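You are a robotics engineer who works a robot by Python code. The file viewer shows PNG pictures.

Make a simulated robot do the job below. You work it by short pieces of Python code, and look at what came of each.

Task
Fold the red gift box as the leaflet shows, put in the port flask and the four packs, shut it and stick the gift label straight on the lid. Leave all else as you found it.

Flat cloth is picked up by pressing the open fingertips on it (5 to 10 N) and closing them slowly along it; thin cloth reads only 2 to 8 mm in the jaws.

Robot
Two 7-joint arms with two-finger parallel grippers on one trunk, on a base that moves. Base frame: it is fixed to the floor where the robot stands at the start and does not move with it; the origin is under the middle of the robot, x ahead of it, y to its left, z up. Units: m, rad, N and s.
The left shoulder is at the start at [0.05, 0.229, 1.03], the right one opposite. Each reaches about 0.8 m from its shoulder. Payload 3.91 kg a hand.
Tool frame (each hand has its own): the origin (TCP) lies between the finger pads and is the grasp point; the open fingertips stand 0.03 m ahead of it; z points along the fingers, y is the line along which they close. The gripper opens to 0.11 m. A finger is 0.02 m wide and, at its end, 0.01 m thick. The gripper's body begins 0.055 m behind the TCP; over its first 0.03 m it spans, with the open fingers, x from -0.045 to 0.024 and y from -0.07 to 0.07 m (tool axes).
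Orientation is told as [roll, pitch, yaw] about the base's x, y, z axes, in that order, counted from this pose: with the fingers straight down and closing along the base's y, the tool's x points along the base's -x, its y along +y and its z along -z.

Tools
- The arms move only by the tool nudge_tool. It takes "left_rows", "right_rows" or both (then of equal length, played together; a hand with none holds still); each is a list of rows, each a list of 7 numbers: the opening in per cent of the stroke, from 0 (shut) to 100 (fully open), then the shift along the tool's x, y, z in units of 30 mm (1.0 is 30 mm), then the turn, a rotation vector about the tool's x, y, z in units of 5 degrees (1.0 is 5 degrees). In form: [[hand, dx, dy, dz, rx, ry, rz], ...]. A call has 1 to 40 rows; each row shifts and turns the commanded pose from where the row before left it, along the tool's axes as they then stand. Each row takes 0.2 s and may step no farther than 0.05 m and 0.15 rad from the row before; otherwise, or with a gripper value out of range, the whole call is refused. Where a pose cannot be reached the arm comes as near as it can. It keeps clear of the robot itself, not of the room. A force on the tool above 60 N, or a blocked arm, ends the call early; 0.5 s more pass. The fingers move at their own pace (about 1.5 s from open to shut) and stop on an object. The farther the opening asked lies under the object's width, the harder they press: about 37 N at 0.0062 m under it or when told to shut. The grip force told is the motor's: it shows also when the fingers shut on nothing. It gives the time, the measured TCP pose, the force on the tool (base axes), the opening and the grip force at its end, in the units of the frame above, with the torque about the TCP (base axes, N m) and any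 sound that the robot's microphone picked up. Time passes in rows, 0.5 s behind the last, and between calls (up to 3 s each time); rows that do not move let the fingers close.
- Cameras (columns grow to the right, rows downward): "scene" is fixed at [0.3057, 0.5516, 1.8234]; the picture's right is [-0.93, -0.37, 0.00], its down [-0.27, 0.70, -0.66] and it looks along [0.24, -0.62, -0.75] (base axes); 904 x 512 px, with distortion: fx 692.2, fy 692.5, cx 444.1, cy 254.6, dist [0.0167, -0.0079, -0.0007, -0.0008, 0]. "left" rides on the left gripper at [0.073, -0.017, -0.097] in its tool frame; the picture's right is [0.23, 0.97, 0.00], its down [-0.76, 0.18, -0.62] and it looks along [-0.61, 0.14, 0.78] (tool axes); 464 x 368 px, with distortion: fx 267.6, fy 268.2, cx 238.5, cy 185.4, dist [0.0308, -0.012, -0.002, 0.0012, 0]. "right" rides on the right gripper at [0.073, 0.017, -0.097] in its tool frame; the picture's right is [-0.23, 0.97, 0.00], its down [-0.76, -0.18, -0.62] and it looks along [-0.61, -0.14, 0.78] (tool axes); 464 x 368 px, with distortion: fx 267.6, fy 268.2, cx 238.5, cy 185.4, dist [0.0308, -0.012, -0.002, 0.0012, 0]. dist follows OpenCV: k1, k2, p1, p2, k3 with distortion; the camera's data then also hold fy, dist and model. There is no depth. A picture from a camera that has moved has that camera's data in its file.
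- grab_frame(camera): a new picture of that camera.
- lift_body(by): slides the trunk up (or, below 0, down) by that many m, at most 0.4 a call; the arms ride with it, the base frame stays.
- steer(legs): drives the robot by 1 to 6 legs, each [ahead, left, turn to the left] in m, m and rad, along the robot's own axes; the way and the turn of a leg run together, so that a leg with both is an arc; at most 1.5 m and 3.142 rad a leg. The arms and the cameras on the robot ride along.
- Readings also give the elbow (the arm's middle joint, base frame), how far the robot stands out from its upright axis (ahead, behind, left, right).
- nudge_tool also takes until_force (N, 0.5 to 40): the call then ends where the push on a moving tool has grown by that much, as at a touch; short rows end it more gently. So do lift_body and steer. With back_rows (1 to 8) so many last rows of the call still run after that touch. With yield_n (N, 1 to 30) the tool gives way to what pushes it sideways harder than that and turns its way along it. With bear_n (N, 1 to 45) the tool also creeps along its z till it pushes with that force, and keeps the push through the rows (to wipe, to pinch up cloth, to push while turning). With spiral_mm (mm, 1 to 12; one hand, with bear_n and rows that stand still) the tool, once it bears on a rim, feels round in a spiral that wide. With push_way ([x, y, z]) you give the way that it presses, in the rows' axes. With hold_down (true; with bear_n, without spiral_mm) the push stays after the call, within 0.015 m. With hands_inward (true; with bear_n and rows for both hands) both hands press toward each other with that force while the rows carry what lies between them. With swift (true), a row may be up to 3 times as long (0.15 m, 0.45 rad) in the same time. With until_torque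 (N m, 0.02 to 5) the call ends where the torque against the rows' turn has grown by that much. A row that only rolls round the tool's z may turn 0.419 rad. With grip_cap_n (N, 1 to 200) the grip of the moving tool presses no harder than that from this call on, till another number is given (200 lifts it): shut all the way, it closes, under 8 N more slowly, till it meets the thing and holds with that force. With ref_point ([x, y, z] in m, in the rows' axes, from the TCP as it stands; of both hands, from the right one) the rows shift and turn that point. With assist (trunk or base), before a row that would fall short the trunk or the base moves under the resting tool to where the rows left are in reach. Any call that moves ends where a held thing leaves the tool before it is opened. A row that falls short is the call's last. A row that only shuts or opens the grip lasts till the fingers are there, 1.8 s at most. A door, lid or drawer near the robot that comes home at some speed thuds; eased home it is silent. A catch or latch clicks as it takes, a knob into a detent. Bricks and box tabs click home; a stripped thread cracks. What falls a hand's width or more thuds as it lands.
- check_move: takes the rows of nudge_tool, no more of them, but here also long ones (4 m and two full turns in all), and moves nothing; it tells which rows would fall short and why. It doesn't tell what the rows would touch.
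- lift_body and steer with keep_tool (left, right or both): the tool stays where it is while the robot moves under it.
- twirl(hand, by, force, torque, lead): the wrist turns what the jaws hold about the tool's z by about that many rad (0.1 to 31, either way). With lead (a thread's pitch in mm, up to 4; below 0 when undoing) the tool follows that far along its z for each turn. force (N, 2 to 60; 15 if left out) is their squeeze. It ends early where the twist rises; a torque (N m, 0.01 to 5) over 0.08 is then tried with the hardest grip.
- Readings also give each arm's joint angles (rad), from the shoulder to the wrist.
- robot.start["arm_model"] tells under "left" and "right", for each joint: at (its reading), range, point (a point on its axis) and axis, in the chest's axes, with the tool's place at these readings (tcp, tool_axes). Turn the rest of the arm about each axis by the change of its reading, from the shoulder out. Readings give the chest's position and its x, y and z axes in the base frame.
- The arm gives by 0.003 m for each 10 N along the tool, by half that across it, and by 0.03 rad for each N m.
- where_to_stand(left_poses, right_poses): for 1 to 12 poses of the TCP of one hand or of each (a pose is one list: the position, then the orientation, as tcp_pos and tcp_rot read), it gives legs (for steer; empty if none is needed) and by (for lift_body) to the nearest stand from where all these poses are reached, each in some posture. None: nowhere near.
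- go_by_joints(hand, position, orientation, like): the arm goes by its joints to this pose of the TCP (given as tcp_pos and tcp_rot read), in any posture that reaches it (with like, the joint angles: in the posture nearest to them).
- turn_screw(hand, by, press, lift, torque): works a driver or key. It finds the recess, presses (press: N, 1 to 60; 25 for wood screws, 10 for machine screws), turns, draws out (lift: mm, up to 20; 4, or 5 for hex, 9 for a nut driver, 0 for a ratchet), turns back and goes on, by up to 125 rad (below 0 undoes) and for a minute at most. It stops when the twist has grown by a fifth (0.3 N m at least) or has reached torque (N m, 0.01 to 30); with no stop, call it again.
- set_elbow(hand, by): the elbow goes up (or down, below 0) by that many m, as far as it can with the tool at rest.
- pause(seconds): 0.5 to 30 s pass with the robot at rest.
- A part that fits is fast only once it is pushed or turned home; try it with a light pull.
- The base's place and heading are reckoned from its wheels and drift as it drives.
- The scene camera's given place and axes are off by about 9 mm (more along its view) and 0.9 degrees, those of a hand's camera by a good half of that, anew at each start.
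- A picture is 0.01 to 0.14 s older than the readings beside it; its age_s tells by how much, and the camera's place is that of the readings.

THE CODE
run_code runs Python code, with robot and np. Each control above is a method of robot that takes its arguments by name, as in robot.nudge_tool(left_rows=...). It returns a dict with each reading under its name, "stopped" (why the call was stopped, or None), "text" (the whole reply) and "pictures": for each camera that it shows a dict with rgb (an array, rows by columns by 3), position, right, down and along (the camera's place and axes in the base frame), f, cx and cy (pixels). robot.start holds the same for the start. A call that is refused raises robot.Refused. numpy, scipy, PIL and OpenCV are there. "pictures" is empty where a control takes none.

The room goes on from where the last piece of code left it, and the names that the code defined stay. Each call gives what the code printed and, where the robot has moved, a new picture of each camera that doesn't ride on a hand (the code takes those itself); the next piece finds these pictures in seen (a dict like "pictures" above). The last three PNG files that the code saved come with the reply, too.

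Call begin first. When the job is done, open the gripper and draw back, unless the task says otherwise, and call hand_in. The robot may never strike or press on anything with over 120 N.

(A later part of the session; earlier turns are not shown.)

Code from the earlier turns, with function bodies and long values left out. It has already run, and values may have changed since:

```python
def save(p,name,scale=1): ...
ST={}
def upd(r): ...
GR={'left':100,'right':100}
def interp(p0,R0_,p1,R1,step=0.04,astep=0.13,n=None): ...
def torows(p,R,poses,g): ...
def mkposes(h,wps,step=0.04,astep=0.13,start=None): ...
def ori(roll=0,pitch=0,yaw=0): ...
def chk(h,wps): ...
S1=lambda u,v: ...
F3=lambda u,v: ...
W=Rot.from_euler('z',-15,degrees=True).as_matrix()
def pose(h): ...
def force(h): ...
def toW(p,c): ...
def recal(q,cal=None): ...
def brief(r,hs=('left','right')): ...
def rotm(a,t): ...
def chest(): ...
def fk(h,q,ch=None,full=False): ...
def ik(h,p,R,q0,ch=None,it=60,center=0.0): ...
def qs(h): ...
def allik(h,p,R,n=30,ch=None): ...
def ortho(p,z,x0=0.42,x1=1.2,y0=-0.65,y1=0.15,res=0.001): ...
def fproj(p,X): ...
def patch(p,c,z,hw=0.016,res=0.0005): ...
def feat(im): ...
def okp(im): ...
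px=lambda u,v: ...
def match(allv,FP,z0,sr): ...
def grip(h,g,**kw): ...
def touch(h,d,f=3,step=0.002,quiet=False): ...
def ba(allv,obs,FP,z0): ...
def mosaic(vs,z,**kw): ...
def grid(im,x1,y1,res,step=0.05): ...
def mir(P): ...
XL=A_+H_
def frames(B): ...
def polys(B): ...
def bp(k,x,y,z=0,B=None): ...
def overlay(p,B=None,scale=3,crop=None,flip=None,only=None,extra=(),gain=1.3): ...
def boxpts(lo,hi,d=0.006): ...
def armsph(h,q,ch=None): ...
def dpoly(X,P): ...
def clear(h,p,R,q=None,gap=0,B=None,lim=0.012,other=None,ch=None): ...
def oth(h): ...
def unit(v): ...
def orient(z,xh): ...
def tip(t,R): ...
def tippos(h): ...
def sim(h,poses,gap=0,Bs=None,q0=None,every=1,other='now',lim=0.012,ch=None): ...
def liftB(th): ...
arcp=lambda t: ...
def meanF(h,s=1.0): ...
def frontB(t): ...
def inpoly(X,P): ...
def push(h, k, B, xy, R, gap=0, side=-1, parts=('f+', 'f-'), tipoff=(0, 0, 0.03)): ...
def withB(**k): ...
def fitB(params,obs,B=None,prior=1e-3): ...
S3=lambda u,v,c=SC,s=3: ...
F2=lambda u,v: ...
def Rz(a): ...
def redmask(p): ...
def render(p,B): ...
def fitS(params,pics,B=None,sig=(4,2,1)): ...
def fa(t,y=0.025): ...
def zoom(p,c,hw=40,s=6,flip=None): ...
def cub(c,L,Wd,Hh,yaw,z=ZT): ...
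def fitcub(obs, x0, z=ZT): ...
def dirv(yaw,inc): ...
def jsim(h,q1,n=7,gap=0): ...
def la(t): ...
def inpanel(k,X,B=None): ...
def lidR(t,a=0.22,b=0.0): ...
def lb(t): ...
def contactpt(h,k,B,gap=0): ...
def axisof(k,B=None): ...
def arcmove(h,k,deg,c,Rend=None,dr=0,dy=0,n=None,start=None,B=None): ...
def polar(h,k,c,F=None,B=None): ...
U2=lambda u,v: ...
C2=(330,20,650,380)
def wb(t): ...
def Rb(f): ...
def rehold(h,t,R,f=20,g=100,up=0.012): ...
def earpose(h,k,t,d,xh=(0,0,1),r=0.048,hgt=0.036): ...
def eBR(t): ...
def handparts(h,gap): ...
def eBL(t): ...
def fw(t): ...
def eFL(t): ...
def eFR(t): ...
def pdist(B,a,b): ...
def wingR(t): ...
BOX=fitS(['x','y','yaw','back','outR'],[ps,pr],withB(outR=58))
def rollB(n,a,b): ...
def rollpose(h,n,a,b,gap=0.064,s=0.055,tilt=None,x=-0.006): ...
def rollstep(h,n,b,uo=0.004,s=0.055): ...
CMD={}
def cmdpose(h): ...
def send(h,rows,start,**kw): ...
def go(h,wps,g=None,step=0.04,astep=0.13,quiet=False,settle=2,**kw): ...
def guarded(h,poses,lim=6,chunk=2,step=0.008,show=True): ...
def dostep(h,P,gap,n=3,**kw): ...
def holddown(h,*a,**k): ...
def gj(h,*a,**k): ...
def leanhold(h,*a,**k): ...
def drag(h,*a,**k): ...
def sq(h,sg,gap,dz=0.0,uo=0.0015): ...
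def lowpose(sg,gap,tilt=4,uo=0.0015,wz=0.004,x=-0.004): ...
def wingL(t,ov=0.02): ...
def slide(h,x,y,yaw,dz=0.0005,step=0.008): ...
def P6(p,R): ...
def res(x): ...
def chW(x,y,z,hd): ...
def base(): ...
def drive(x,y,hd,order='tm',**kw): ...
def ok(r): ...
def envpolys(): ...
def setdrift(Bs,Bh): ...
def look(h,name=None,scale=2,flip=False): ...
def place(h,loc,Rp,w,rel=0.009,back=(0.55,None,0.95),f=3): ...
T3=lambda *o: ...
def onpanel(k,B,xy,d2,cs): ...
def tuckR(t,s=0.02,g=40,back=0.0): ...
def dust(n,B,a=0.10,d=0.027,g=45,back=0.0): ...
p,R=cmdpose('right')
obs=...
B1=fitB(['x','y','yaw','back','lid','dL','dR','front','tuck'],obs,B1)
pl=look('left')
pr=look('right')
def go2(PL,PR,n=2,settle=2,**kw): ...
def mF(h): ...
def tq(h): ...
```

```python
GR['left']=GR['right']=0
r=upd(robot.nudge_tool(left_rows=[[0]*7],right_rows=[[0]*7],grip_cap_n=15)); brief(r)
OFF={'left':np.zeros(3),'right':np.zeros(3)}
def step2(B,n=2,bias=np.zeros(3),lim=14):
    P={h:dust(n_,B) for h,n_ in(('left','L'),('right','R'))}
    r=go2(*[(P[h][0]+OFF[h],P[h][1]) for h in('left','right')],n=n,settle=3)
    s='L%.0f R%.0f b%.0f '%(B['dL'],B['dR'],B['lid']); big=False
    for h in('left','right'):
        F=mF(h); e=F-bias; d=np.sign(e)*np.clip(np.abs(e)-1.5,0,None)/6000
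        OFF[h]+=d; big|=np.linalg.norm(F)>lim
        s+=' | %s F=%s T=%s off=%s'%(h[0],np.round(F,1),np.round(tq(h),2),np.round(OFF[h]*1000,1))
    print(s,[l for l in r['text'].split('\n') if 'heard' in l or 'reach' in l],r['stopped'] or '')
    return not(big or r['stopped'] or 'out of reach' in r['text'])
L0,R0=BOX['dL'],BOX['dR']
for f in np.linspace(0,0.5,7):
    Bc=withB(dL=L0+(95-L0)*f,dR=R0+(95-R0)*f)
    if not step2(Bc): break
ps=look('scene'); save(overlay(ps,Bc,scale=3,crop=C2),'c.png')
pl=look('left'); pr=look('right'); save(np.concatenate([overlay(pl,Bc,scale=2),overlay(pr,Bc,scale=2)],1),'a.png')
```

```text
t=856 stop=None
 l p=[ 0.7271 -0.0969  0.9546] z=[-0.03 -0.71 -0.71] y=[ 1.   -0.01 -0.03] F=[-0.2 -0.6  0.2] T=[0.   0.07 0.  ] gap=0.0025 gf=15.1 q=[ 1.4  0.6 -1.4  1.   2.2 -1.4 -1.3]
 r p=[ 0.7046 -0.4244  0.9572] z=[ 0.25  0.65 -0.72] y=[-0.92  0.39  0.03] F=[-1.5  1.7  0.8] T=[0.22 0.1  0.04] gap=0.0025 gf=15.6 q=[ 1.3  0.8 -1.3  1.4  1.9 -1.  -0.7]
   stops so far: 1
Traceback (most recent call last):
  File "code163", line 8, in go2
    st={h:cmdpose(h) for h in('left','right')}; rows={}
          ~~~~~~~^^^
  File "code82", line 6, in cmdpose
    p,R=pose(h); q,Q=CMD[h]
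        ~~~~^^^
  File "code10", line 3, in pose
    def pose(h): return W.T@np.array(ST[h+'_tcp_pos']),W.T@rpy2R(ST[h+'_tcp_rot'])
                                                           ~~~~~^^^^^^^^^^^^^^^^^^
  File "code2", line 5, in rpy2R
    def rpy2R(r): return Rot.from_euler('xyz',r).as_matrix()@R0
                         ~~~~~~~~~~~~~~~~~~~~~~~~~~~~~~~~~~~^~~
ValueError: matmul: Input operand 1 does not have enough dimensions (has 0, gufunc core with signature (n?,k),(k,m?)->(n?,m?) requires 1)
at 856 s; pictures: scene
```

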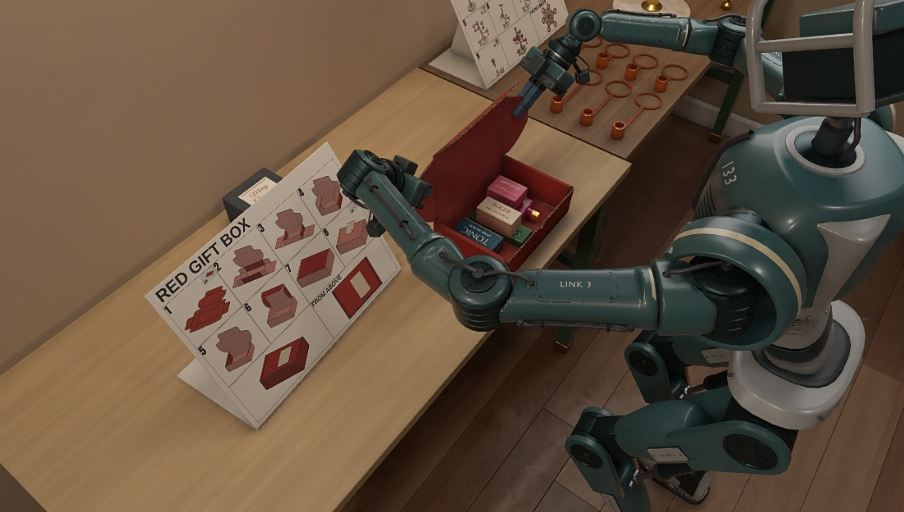

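```python
R0=np.diag([-1.,1.,-1.]); print(pose('left'),CMD['left'][0])
dL0,dR0=BOX['dL'],BOX['dR']
for f in np.linspace(0,0.5,7):
    Bc=withB(dL=dL0+(95-dL0)*f,dR=dR0+(95-dR0)*f)
    if not step2(Bc): break
ps=look('scene'); save(overlay(ps,Bc,scale=3,crop=C2),'c.png')
pl=look('left'); pr=look('right'); save(np.concatenate([overlay(pl,Bc,scale=2),overlay(pr,Bc,scale=2)],1),'a.png')
```

```text
(array([ 0.7271, -0.0969,  0.9546]), array([[-0.0124,  0.9995, -0.0285],
       [ 0.7066, -0.0114, -0.7075],
       [-0.7075, -0.029 , -0.7061]])) [ 0.7266 -0.0972  0.9562]
L-0 R22 b-0  | l F=[ 0.3 -0.3 -0.2] T=[0.01 0.08 0.02] off=[0. 0. 0.] | r F=[-1.1  1.7  0.4] T=[0.21 0.08 0.11] off=[0. 0. 0.] [] 
L8 R28 b-0  | l F=[ 0.4 -0.6  0.4] T=[ 0.08  0.06 -0.04] off=[0. 0. 0.] | r F=[-1.2  1.2  0. ] T=[-0.    0.05  0.12] off=[0. 0. 0.] [] 
L16 R34 b-0  | l F=[0.  0.9 0.6] T=[-0.04  0.04 -0.09] off=[0. 0. 0.] | r F=[-0.2 -1.  -0.2] T=[0.01 0.11 0.07] off=[0. 0. 0.] [] 
L24 R41 b-0  | l F=[1.2 1.6 1.6] T=[-0.19 -0.07 -0.06] off=[0. 0. 0.] | r F=[-0.5 -1.5 -0.1] T=[-0.02 -0.01  0.08] off=[0. 0. 0.] [] 
L32 R47 b-0  | l F=[1.2 1.4 0.8] T=[ 0.02 -0.05 -0.04] off=[0. 0. 0.] | r F=[-0.1 -1.2 -0.2] T=[-0.03  0.07  0.08] off=[0. 0. 0.] [] 
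L40 R53 b-0  | l F=[ 1.1 -0.6  0.1] T=[-0.12 -0.07 -0.08] off=[0. 0. 0.] | r F=[-0.2  0.3  2.2] T=[ 0.13 -0.11  0.13] off=[0.  0.  0.1] [] 
L47 R59 b-0  | l F=[1.4 0.2 1.8] T=[-0.01  0.01 -0.06] off=[0.  0.  0.1] | r F=[-0.   0.   0.7] T=[ 0.17 -0.26  0.06] off=[0.  0.  0.1] []
at 865 s; pictures: scene, c.png, a.png
```

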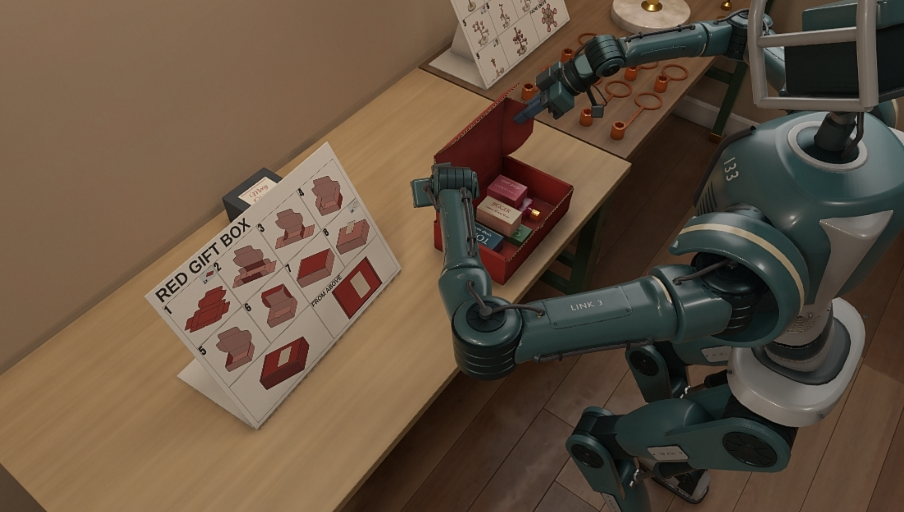

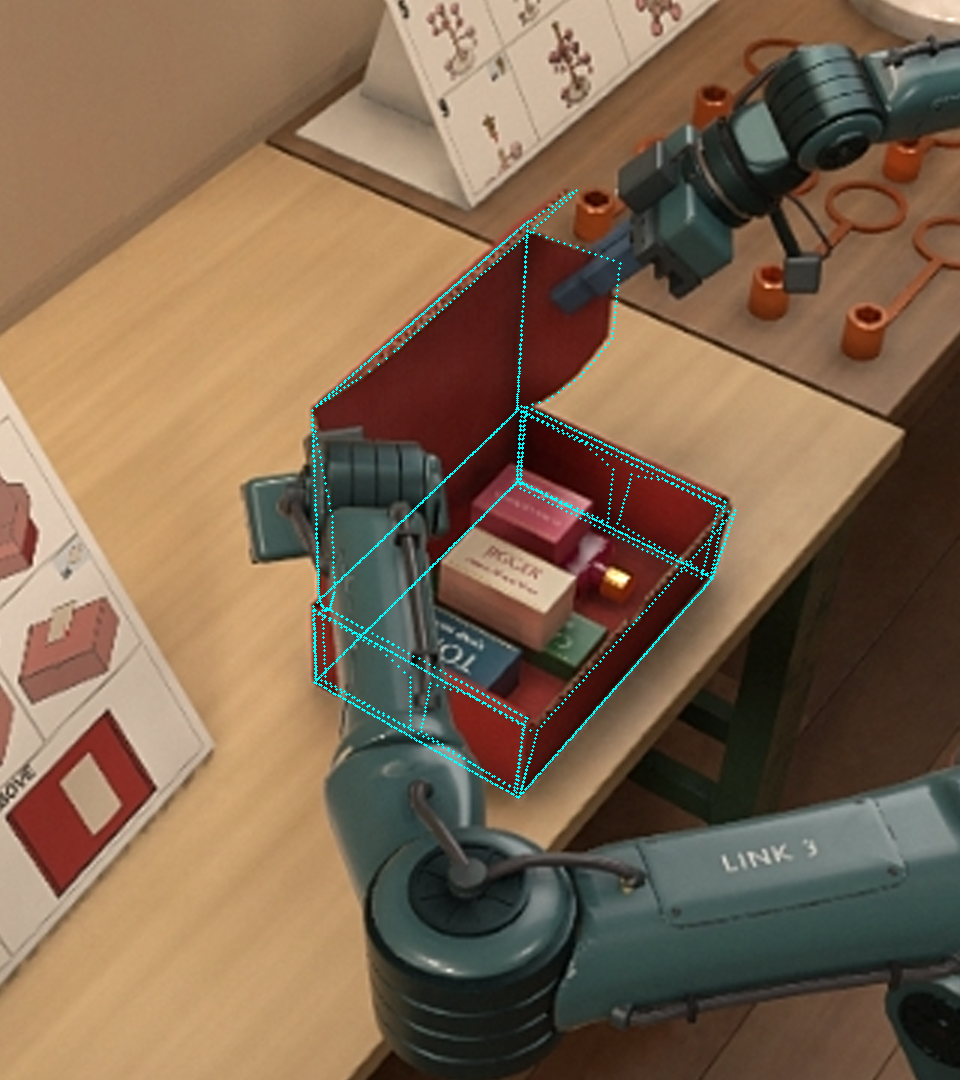

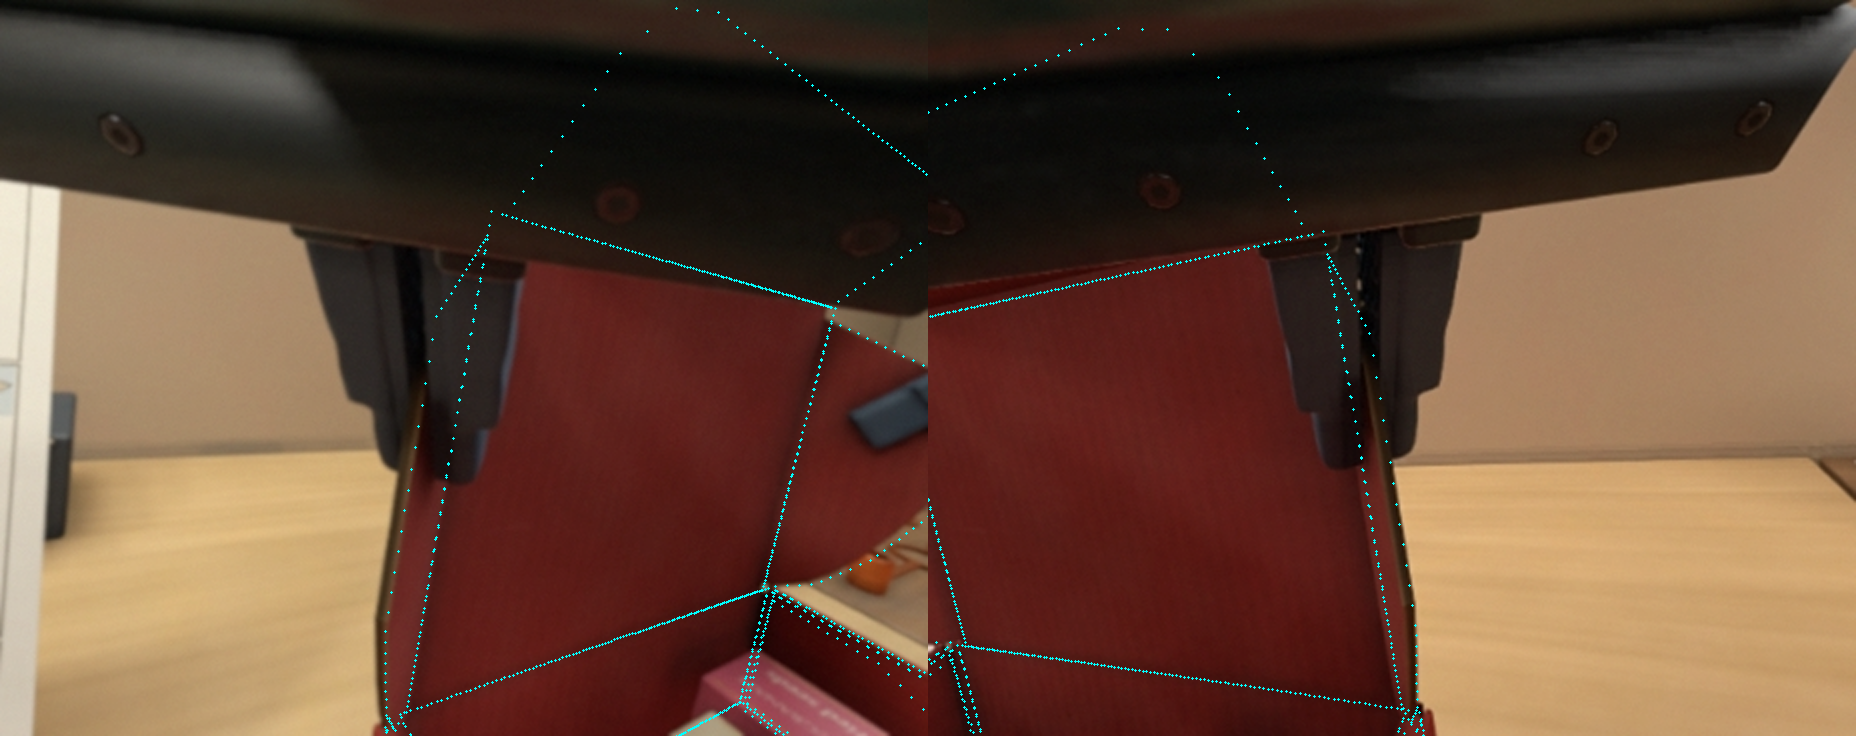

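```python
for f in np.linspace(0.5,1,7)[1:]:
    Bc=withB(dL=dL0+(95-dL0)*f,dR=dR0+(95-dR0)*f)
    if not step2(Bc): break
ps=look('scene'); save(overlay(ps,Bc,scale=3,crop=C2),'c.png')
pl=look('left'); pr=look('right'); save(np.concatenate([overlay(pl,Bc,scale=2),overlay(pr,Bc,scale=2)],1),'a.png')
```

```text
L55 R65 b-0  | l F=[ 0.4 -0.4  0.7] T=[-0.02  0.03 -0.15] off=[0.  0.  0.1] | r F=[-0.2  0.8  0.5] T=[ 0.09 -0.04  0.13] off=[0.  0.  0.1] [] 
L63 R71 b-0  | l F=[-1.   1.3 -0.9] T=[ 0.04  0.11 -0.05] off=[0.  0.  0.1] | r F=[-0.4 -1.   0.7] T=[0.03 0.11 0.06] off=[0.  0.  0.1] [] 
L71 R77 b-0  | l F=[-0.2 -0.1 -3.8] T=[-0.01  0.02 -0.14] off=[ 0.   0.  -0.3] | r F=[-0.6 -0.5  2.3] T=[0.04 0.13 0.08] off=[0.  0.  0.3] [] 
L79 R83 b-0  | l F=[-0.3 -2.8 -1.4] T=[-0.01  0.06 -0.23] off=[ 0.  -0.2 -0.3] | r F=[0.3 2.  0.6] T=[ 0.03 -0.02  0.2 ] off=[0.  0.1 0.3] [] 
L87 R89 b-0  | l F=[ 0.5 -2.7 -0.7] T=[ 0.01  0.03 -0.17] off=[ 0.  -0.4 -0.3] | r F=[0.4 2.6 0.8] T=[ 0.1  -0.12  0.17] off=[0.  0.3 0.3] [] 
L95 R95 b-0  | l F=[ 0.9 -2.  -0.2] T=[-0.04  0.01 -0.15] off=[ 0.  -0.5 -0.3] | r F=[-0.6  2.6  0.1] T=[ 0.05 -0.07  0.25] off=[0.  0.5 0.3] []
at 871 s; pictures: scene, c.png, a.png
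```

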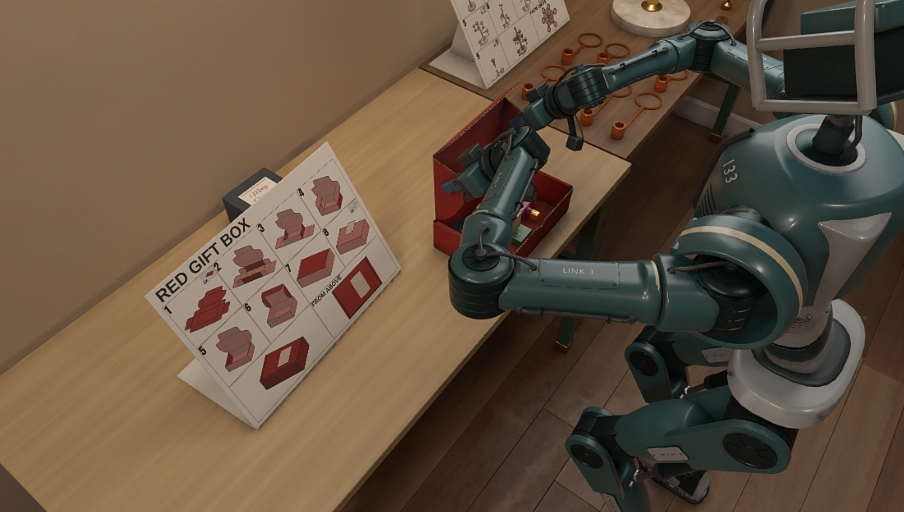

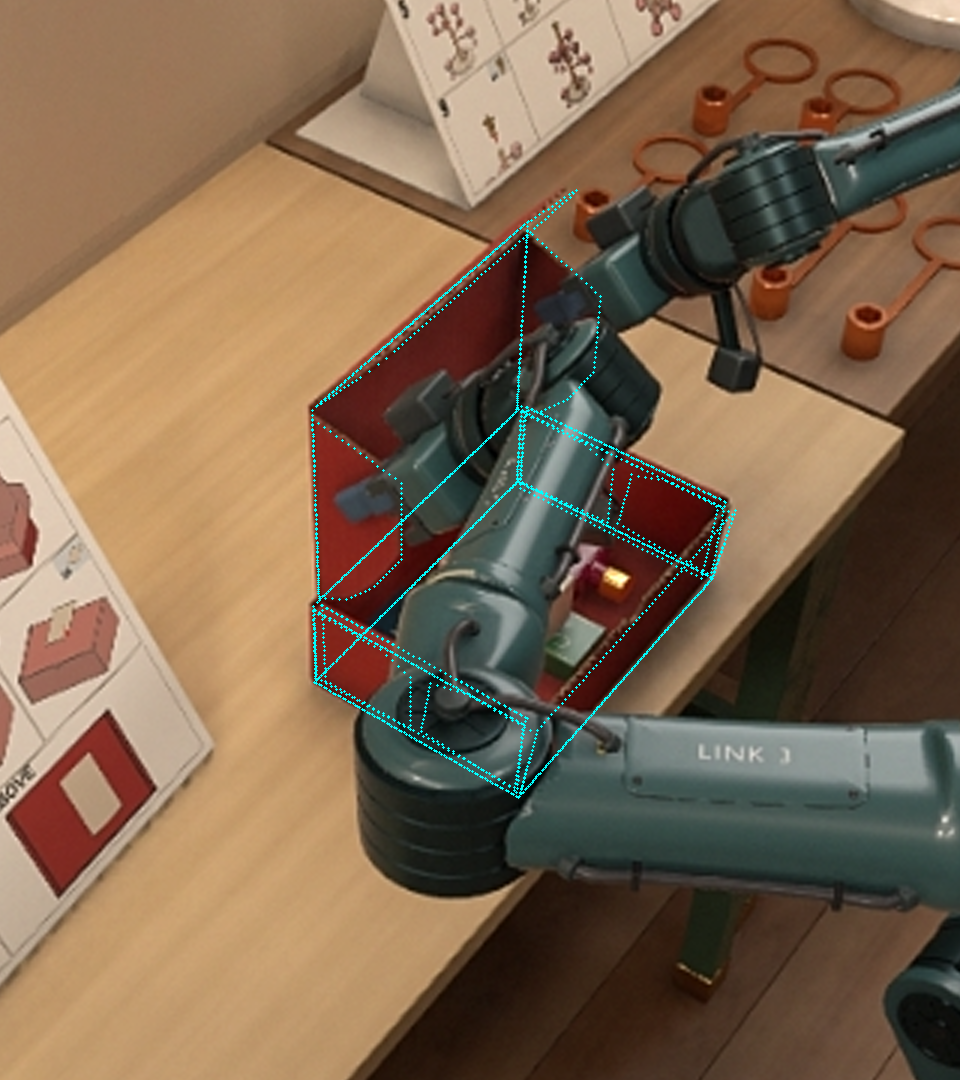

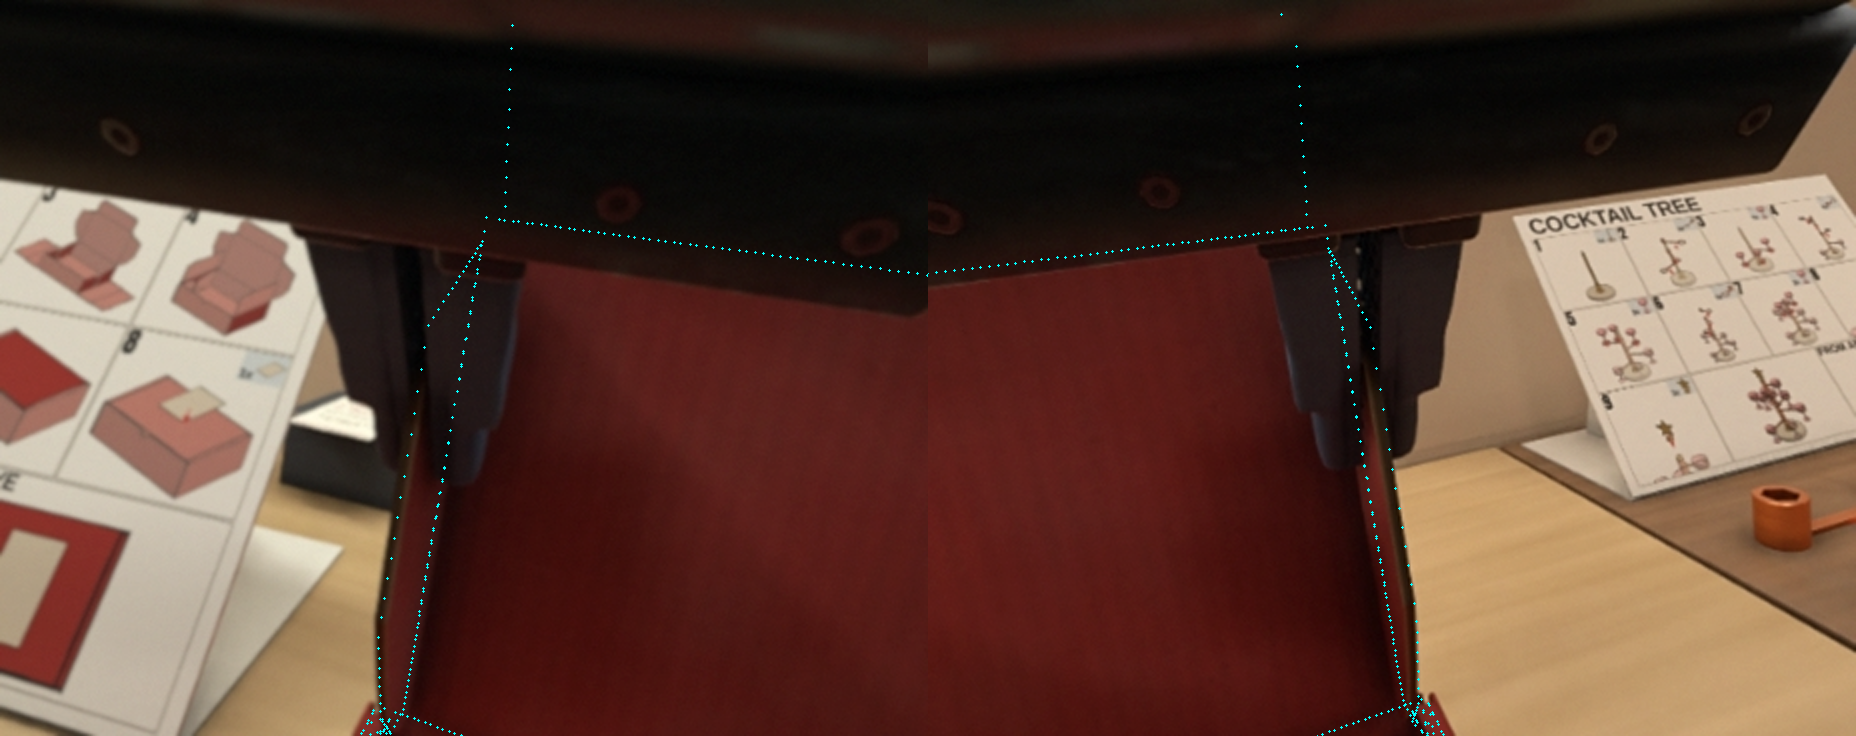

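```python
BOX.update(dL=95,dR=95)
for b in (5,10,15,20,24,28,32,36):
    Bc=withB(lid=b,back=88.8+min(b,20)/20*0.7)
    if not step2(Bc,lim=10): break
ps=look('scene'); save(overlay(ps,Bc,scale=3,crop=C2),'c.png')
pl=look('left'); pr=look('right'); save(np.concatenate([overlay(pl,Bc,scale=2),overlay(pr,Bc,scale=2)],1),'a.png')
```

```text
L95 R95 b5  | l F=[ 1.3 -2.8  0.9] T=[-0.04  0.05 -0.24] off=[ 0.  -0.7 -0.3] | r F=[ 0.4  3.1 -0.4] T=[ 0.11 -0.17  0.24] off=[0.  0.8 0.3] [] 
L95 R95 b10  | l F=[ 1.5 -2.   1.2] T=[-0.    0.04 -0.19] off=[ 0.  -0.8 -0.3] | r F=[-1.3  0.7  1.7] T=[ 0.1  -0.16  0.09] off=[0.  0.8 0.3] [] 
L95 R95 b15  | l F=[-1.   0.   2.5] T=[ 0.09  0.   -0.03] off=[ 0.  -0.8 -0.2] | r F=[ 0.6 -0.3  0.1] T=[ 0.1  -0.    0.08] off=[0.  0.8 0.3] [] 
L95 R95 b20  | l F=[-1.5 -1.5  2. ] T=[ 0.09 -0.04 -0.12] off=[ 0.  -0.8 -0.1] | r F=[-0.   1.4  2. ] T=[ 0.07 -0.    0.17] off=[0.  0.8 0.4] [] 
L95 R95 b24  | l F=[-0.2 -1.8  1.3] T=[ 0.07 -0.04 -0.1 ] off=[ 0.  -0.8 -0.1] | r F=[-1.2  0.5  3.1] T=[ 0.11 -0.02  0.17] off=[0.  0.8 0.6] [] 
L95 R95 b28  | l F=[ 0.3 -2.1  0.6] T=[ 0.13 -0.08 -0.12] off=[ 0.  -0.9 -0.1] | r F=[-2.4  1.2  3.6] T=[0.04 0.08 0.13] off=[-0.1  0.8  1. ] [] 
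L95 R95 b32  | l F=[-0.2 -1.   0. ] T=[ 0.07  0.19 -0.1 ] off=[ 0.  -0.9 -0.1] | r F=[-1.   1.7  0.1] T=[0.06 0.22 0.21] off=[-0.1  0.8  1. ] [] 
L95 R95 b36  | l F=[ 0.1 -2.4  0.4] T=[ 0.14  0.16 -0.12] off=[ 0.  -1.1 -0.1] | r F=[-0.5  1.4  0.1] T=[0.05 0.05 0.17] off=[-0.1  0.8  1. ] []
at 880 s; pictures: scene, c.png, a.png
```

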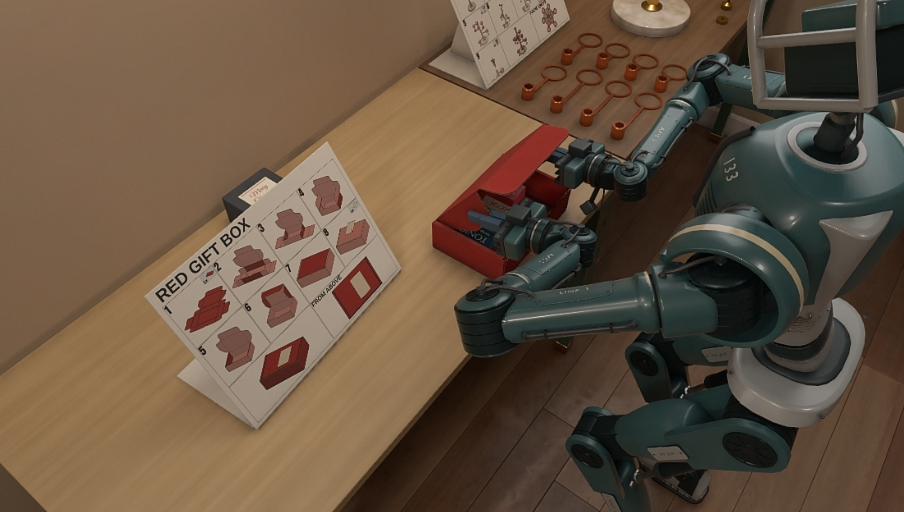

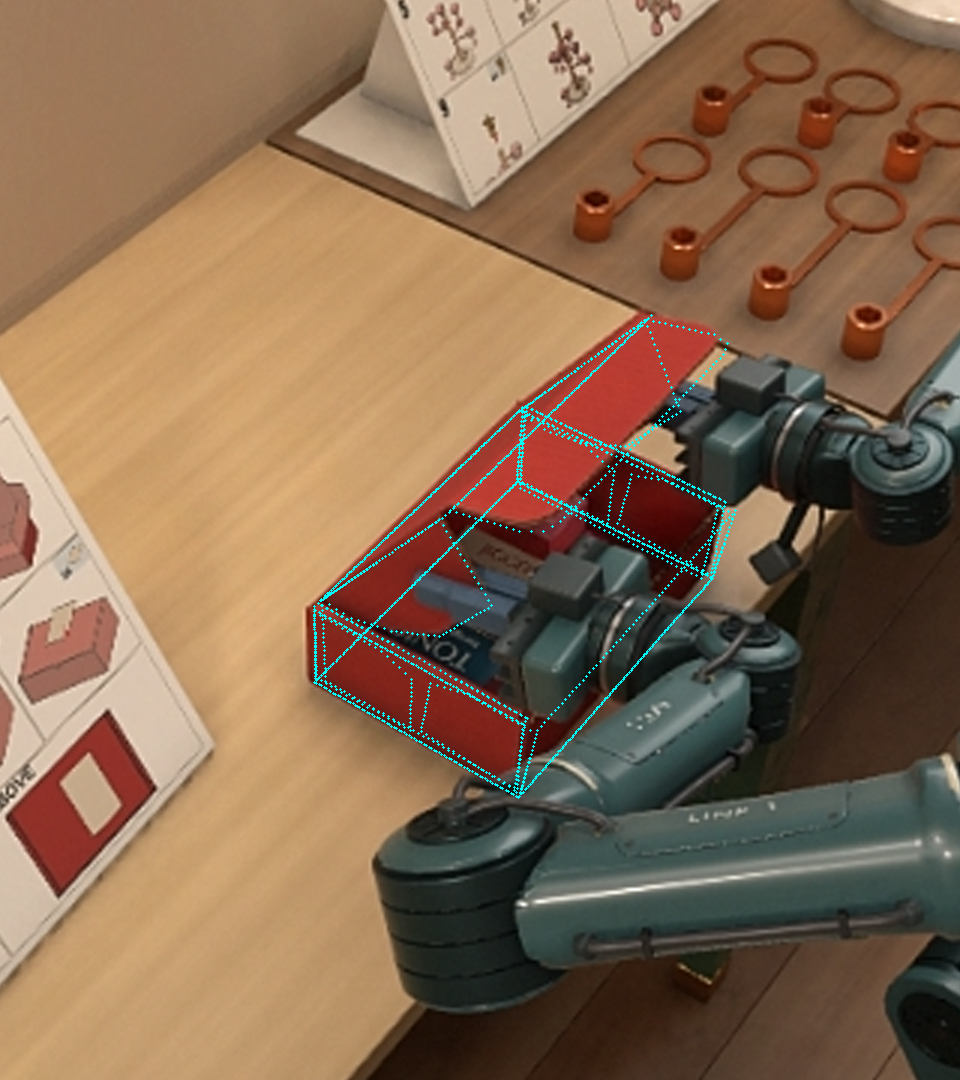

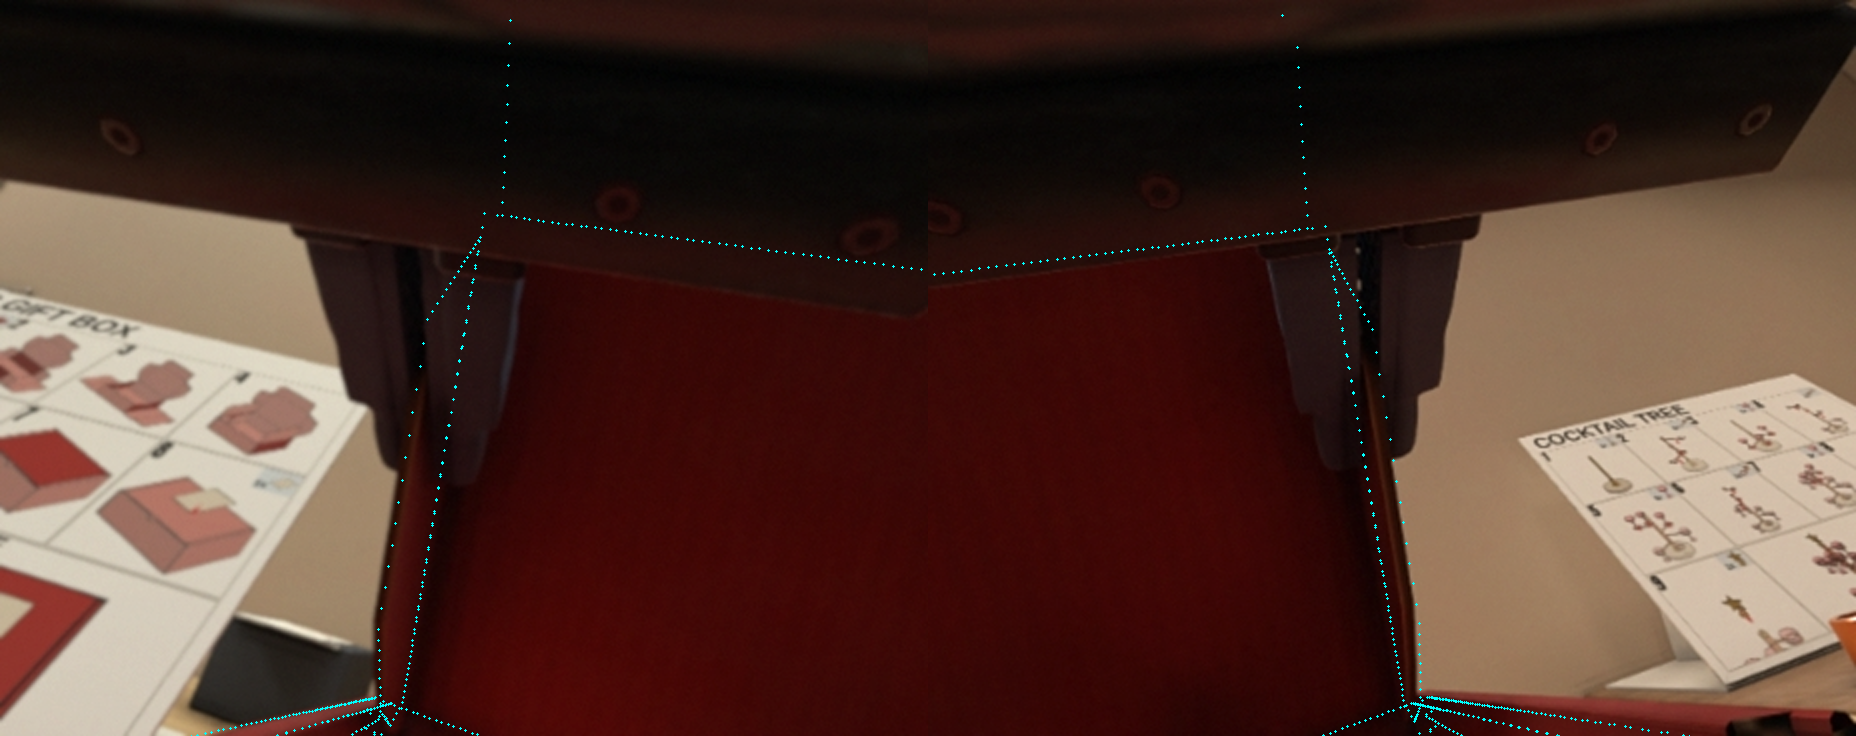

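```python
for b,d in ((40,95),(44,94),(47,93),(50,92.5)):
    Bc=withB(lid=b,back=89.5,dL=d,dR=d)
    if not step2(Bc,lim=10): break
brief(upd(robot.pause(seconds=3)))
ps=look('scene'); save(overlay(ps,Bc,scale=3,crop=C2),'c.png')
pl=look('left'); pr=look('right'); save(np.concatenate([overlay(pl,Bc,scale=2,gain=2),overlay(pr,Bc,scale=2,gain=2)],1),'a.png')
```

```text
L95 R95 b40  | l F=[ 1.9 -2.3 -0.3] T=[ 0.17  0.03 -0.09] off=[ 0.1 -1.2 -0.1] | r F=[-1.3  0.9  1.8] T=[ 0.09 -0.03  0.19] off=[-0.1  0.8  1. ] [] 
L94 R94 b44  | l F=[-0.5 -0.3  1.5] T=[ 0.11 -0.02  0.  ] off=[ 0.1 -1.2 -0.1] | r F=[ 0.7  2.8 -0.3] T=[-0.    0.04  0.27] off=[-0.1  1.   1. ] [] 
L93 R93 b47  | l F=[-0.2 -0.9  2.5] T=[ 0.19 -0.02  0.01] off=[ 0.1 -1.2  0.1] | r F=[-0.4  1.3  0.3] T=[ 0.06 -0.05  0.23] off=[-0.1  1.   1. ] [] 
L92 R92 b50  | l F=[-1.8 -0.1  3.6] T=[ 0.08 -0.04  0.01] off=[ 0.  -1.2  0.4] | r F=[-0.3  1.5  0.3] T=[-0.04 -0.12  0.21] off=[-0.1  1.   1. ] [] 
t=888 stop=None
 l p=[ 0.5972 -0.1479  0.8762] z=[1.   0.02 0.08] y=[-0.02  1.   -0.03] F=[-0.8 -0.1  3.6] T=[0.11 0.03 0.03] gap=0.0025 gf=14.8 q=[ 1.1  0.6 -2.1  1.9 -0.7 -1.7  2.1]
 r p=[ 0.5982 -0.3787  0.8781] z=[ 1.   -0.04  0.08] y=[0.04 1.   0.04] F=[-0.9  0.9  0.5] T=[ 0.01 -0.15  0.15] gap=0.0025 gf=15.6 q=[ 1.   0.6 -1.9  1.9 -0.8 -1.6  2. ]
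   stops so far: 1
at 888 s; pictures: scene, c.png, a.png
```

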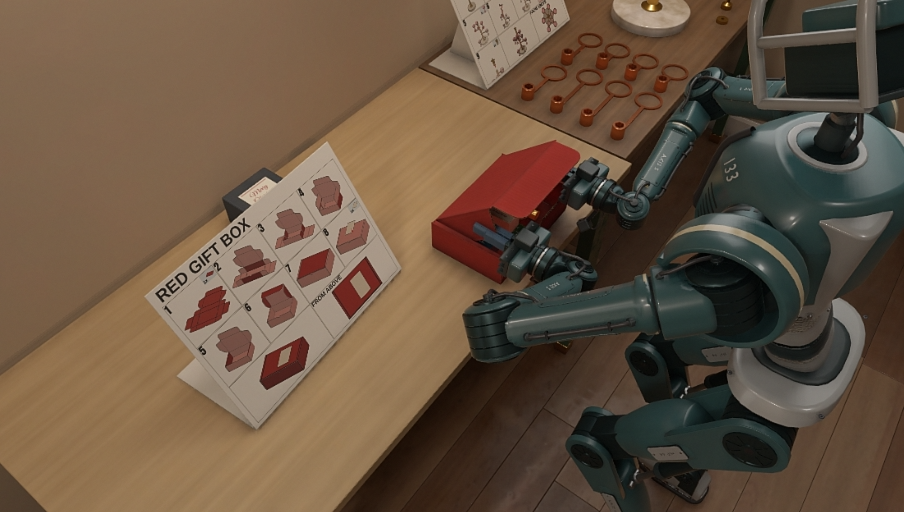

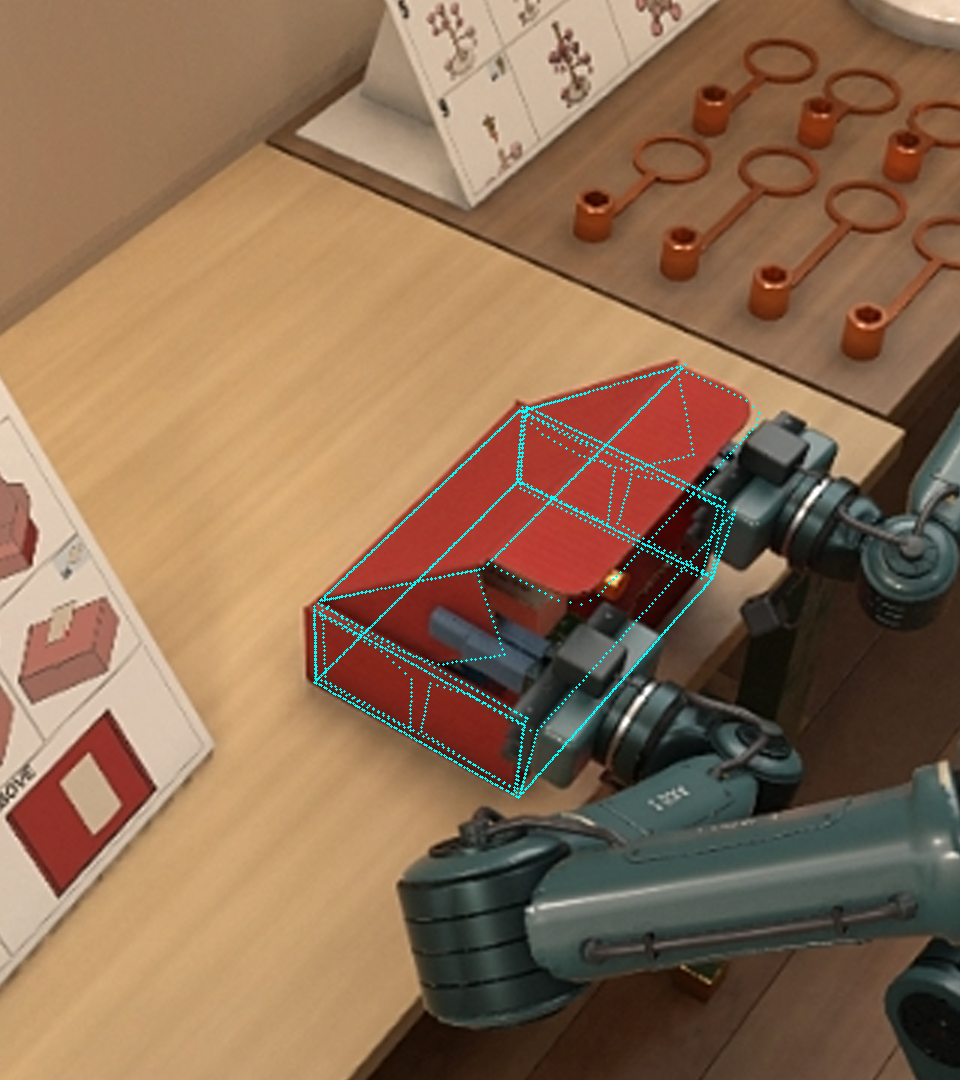

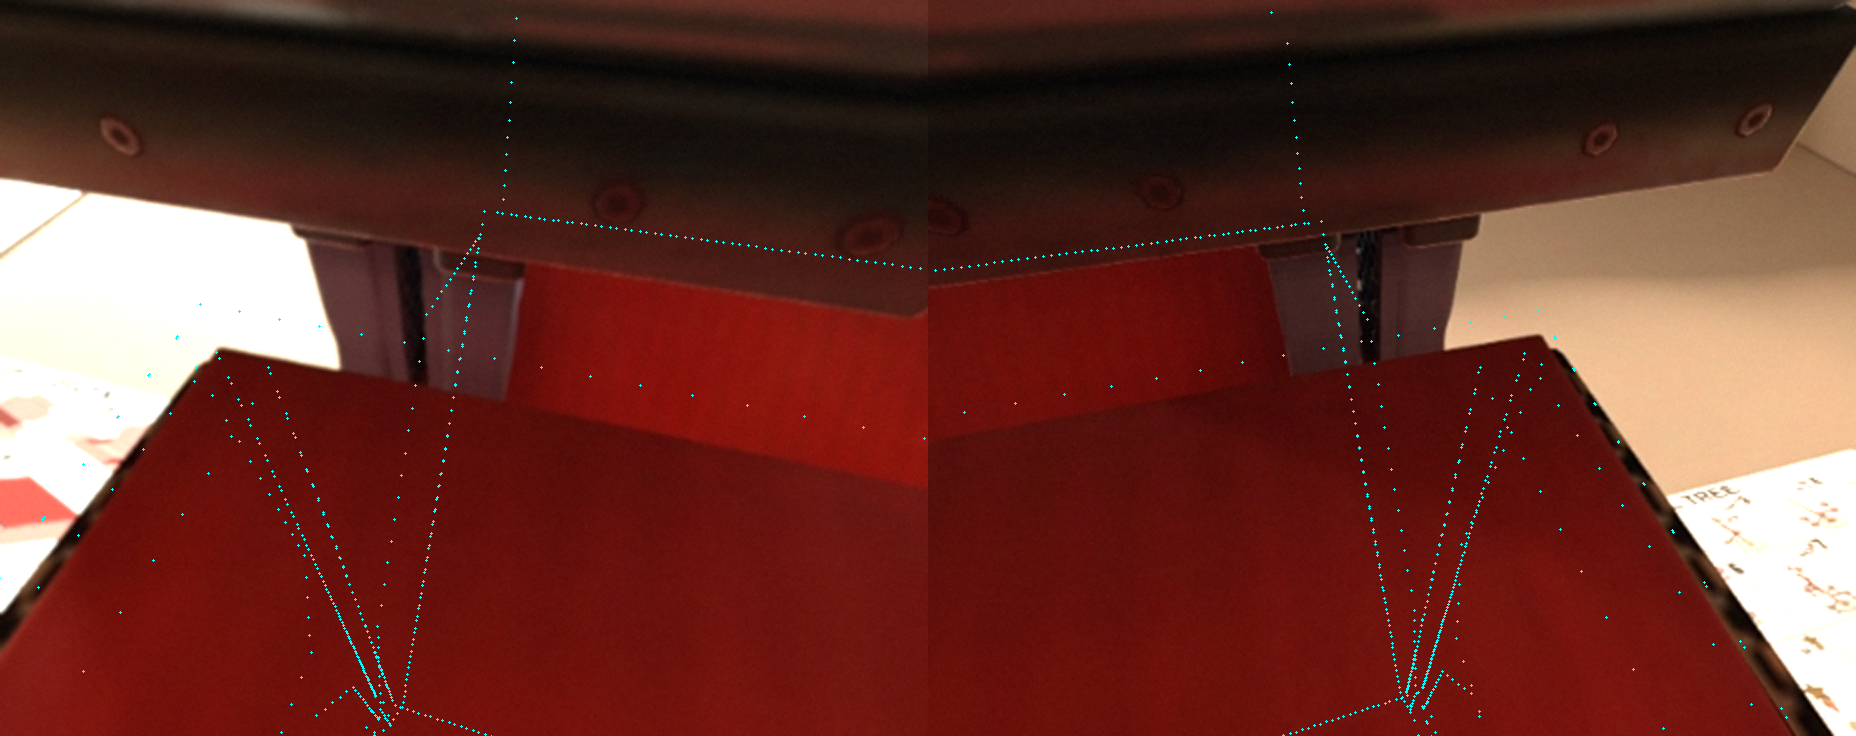

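```python
BOX.update(lid=50,back=89.5,dL=90,dR=90,front=87.5,x=0.638)
r=grip('left',20,grip_cap_n=200); brief(r)
p,R=cmdpose('left')
w1=[(p-0.058*R[:,2]+[0,0,0.008],R)]
w2=[((0.54,-0.06,0.895),ori(0,-85,-10)),((0.55,-0.04,0.98),ori(0,-55,-15)),((0.58,-0.12,1.03),ori(0,-20,-15))]
Rl=ori(0,-8,BOX['yaw'])
def lidpush(h,b,a=0.150,y=0.02,R=Rl): return push(h,'lid',withB(lid=b),(XL+a,y),R)
Pl=lidpush('left',50); w3=[(Pl[0]+[0,0,0.04],Rl)]
q=sim('left',mkposes('left',w1+w2+w3+[Pl]),gap=0.022,every=2,lim=0.015); print(q); chk('left',w1+w2+w3)
```

```text
t=888 stop=None
 l p=[ 0.5989 -0.1478  0.8746] z=[1.   0.02 0.08] y=[-0.01  1.   -0.03] F=[0.5 0.3 0.1] T=[0.01 0.   0.01] gap=0.0218 gf=0.1 q=[ 1.1  0.6 -2.1  1.9 -0.7 -1.7  2.1]
 r p=[ 0.5983 -0.3787  0.8784] z=[ 1.   -0.04  0.08] y=[0.04 1.   0.04] F=[-0.   0.8  0.8] T=[ 0.04 -0.06  0.12] gap=0.0025 gf=15.9 q=[ 1.   0.6 -1.9  1.9 -0.8 -1.6  2. ]
   stops so far: 1
0 [ 0.57  -0.148  0.878]  j6 0.28 {'f+:dL': 7, 'f-:dL': 14}
2 [ 0.541 -0.119  0.885]  j4 0.32 {'f-:dL': 12}
4 [ 0.54  -0.06   0.895]  j4 0.20 {}
6 [ 0.544 -0.052  0.929]  j4 0.05 {}
7 [ 0.546 -0.048  0.946] ERR 0.006 j4 0.03 {}
8 [ 0.548 -0.044  0.963] ERR 0.010 j4 0.03 {}
9 [ 0.55 -0.04  0.98] ERR 0.006 j4 0.03 {}
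10 [ 0.556 -0.056  0.99 ]  j4 0.06 {}
12 [ 0.568 -0.088  1.01 ]  j4 0.23 {}
14 [ 0.58 -0.12  1.03]  j6 0.39 {}
16 [ 0.595 -0.181  1.019]  j6 0.38 {}
18 [ 0.611 -0.243  1.009]  j6 0.38 {}
19 [ 0.611 -0.243  0.969]  j6 0.46 {'f+:lid': 1, 'f+:tuck': 6, 'f-:lid': 1, 'f-:tuck': 6}
[ 1.6282  0.3207 -1.5718  1.585   1.4922 -1.5458  1.2691]
19 left hand would fall short: row 9 (row 9: joint 4 at its end (1 is at the shoulder); short by 0.01 m and 0.052 rad; another posture of the arm reaches the last pose; with assist the robot looks for a place from which the rows are in reach)
at 888 s; pictures: scene
```

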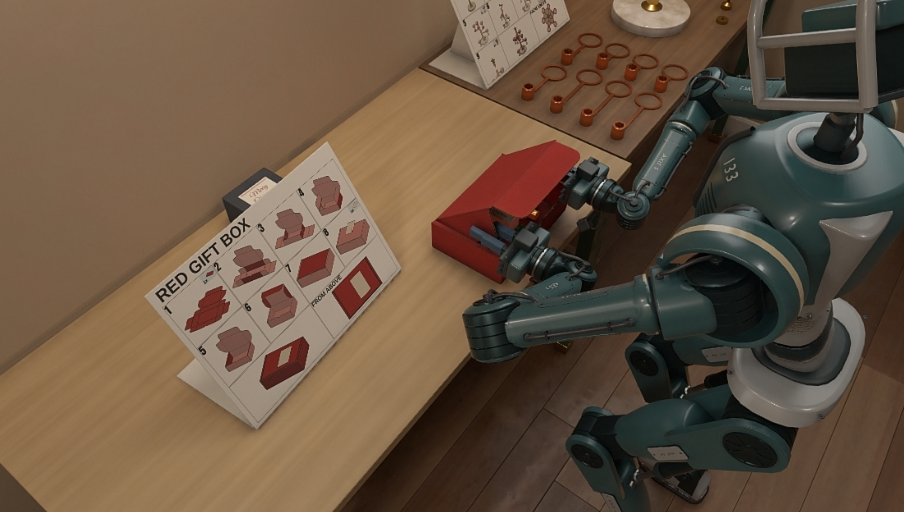

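```python
w2=[((0.545,-0.06,0.895),ori(0,-85,-10)),((0.605,-0.04,0.97),ori(0,-55,-15)),((0.60,-0.12,1.03),ori(0,-20,-15))]
chk('left',w1+w2+w3)
assert guarded('left',w1,lim=3,step=0.012)
ok(go('left',w2,step=0.03,quiet=True)); ok(go('left',w3,g=0,step=0.03))
pl=look('left'); save(overlay(pl,BOX,scale=2),'a.png')
ps=look('scene'); save(overlay(ps,BOX,scale=3,crop=C2),'c.png')
```

```text
19 every row is in reach
[[0.0, 0.2, -0.5], [0.7, 0.3, -0.1], [1.1, 0.9, -0.7]]
t=895 stop=None
 l p=[ 0.6078 -0.2453  1.0079] z=[ 0.14  0.01 -0.99] y=[0.01 1.   0.01] F=[ 0.4  0.3 -0.9] T=[-0.02 -0.04 -0.03] gap=0.0 gf=28.8 q=[ 2.   0.3 -1.9  1.6  1.8 -1.4  1.2]
   stops so far: 1
at 895 s; pictures: scene, a.png, c.png
```

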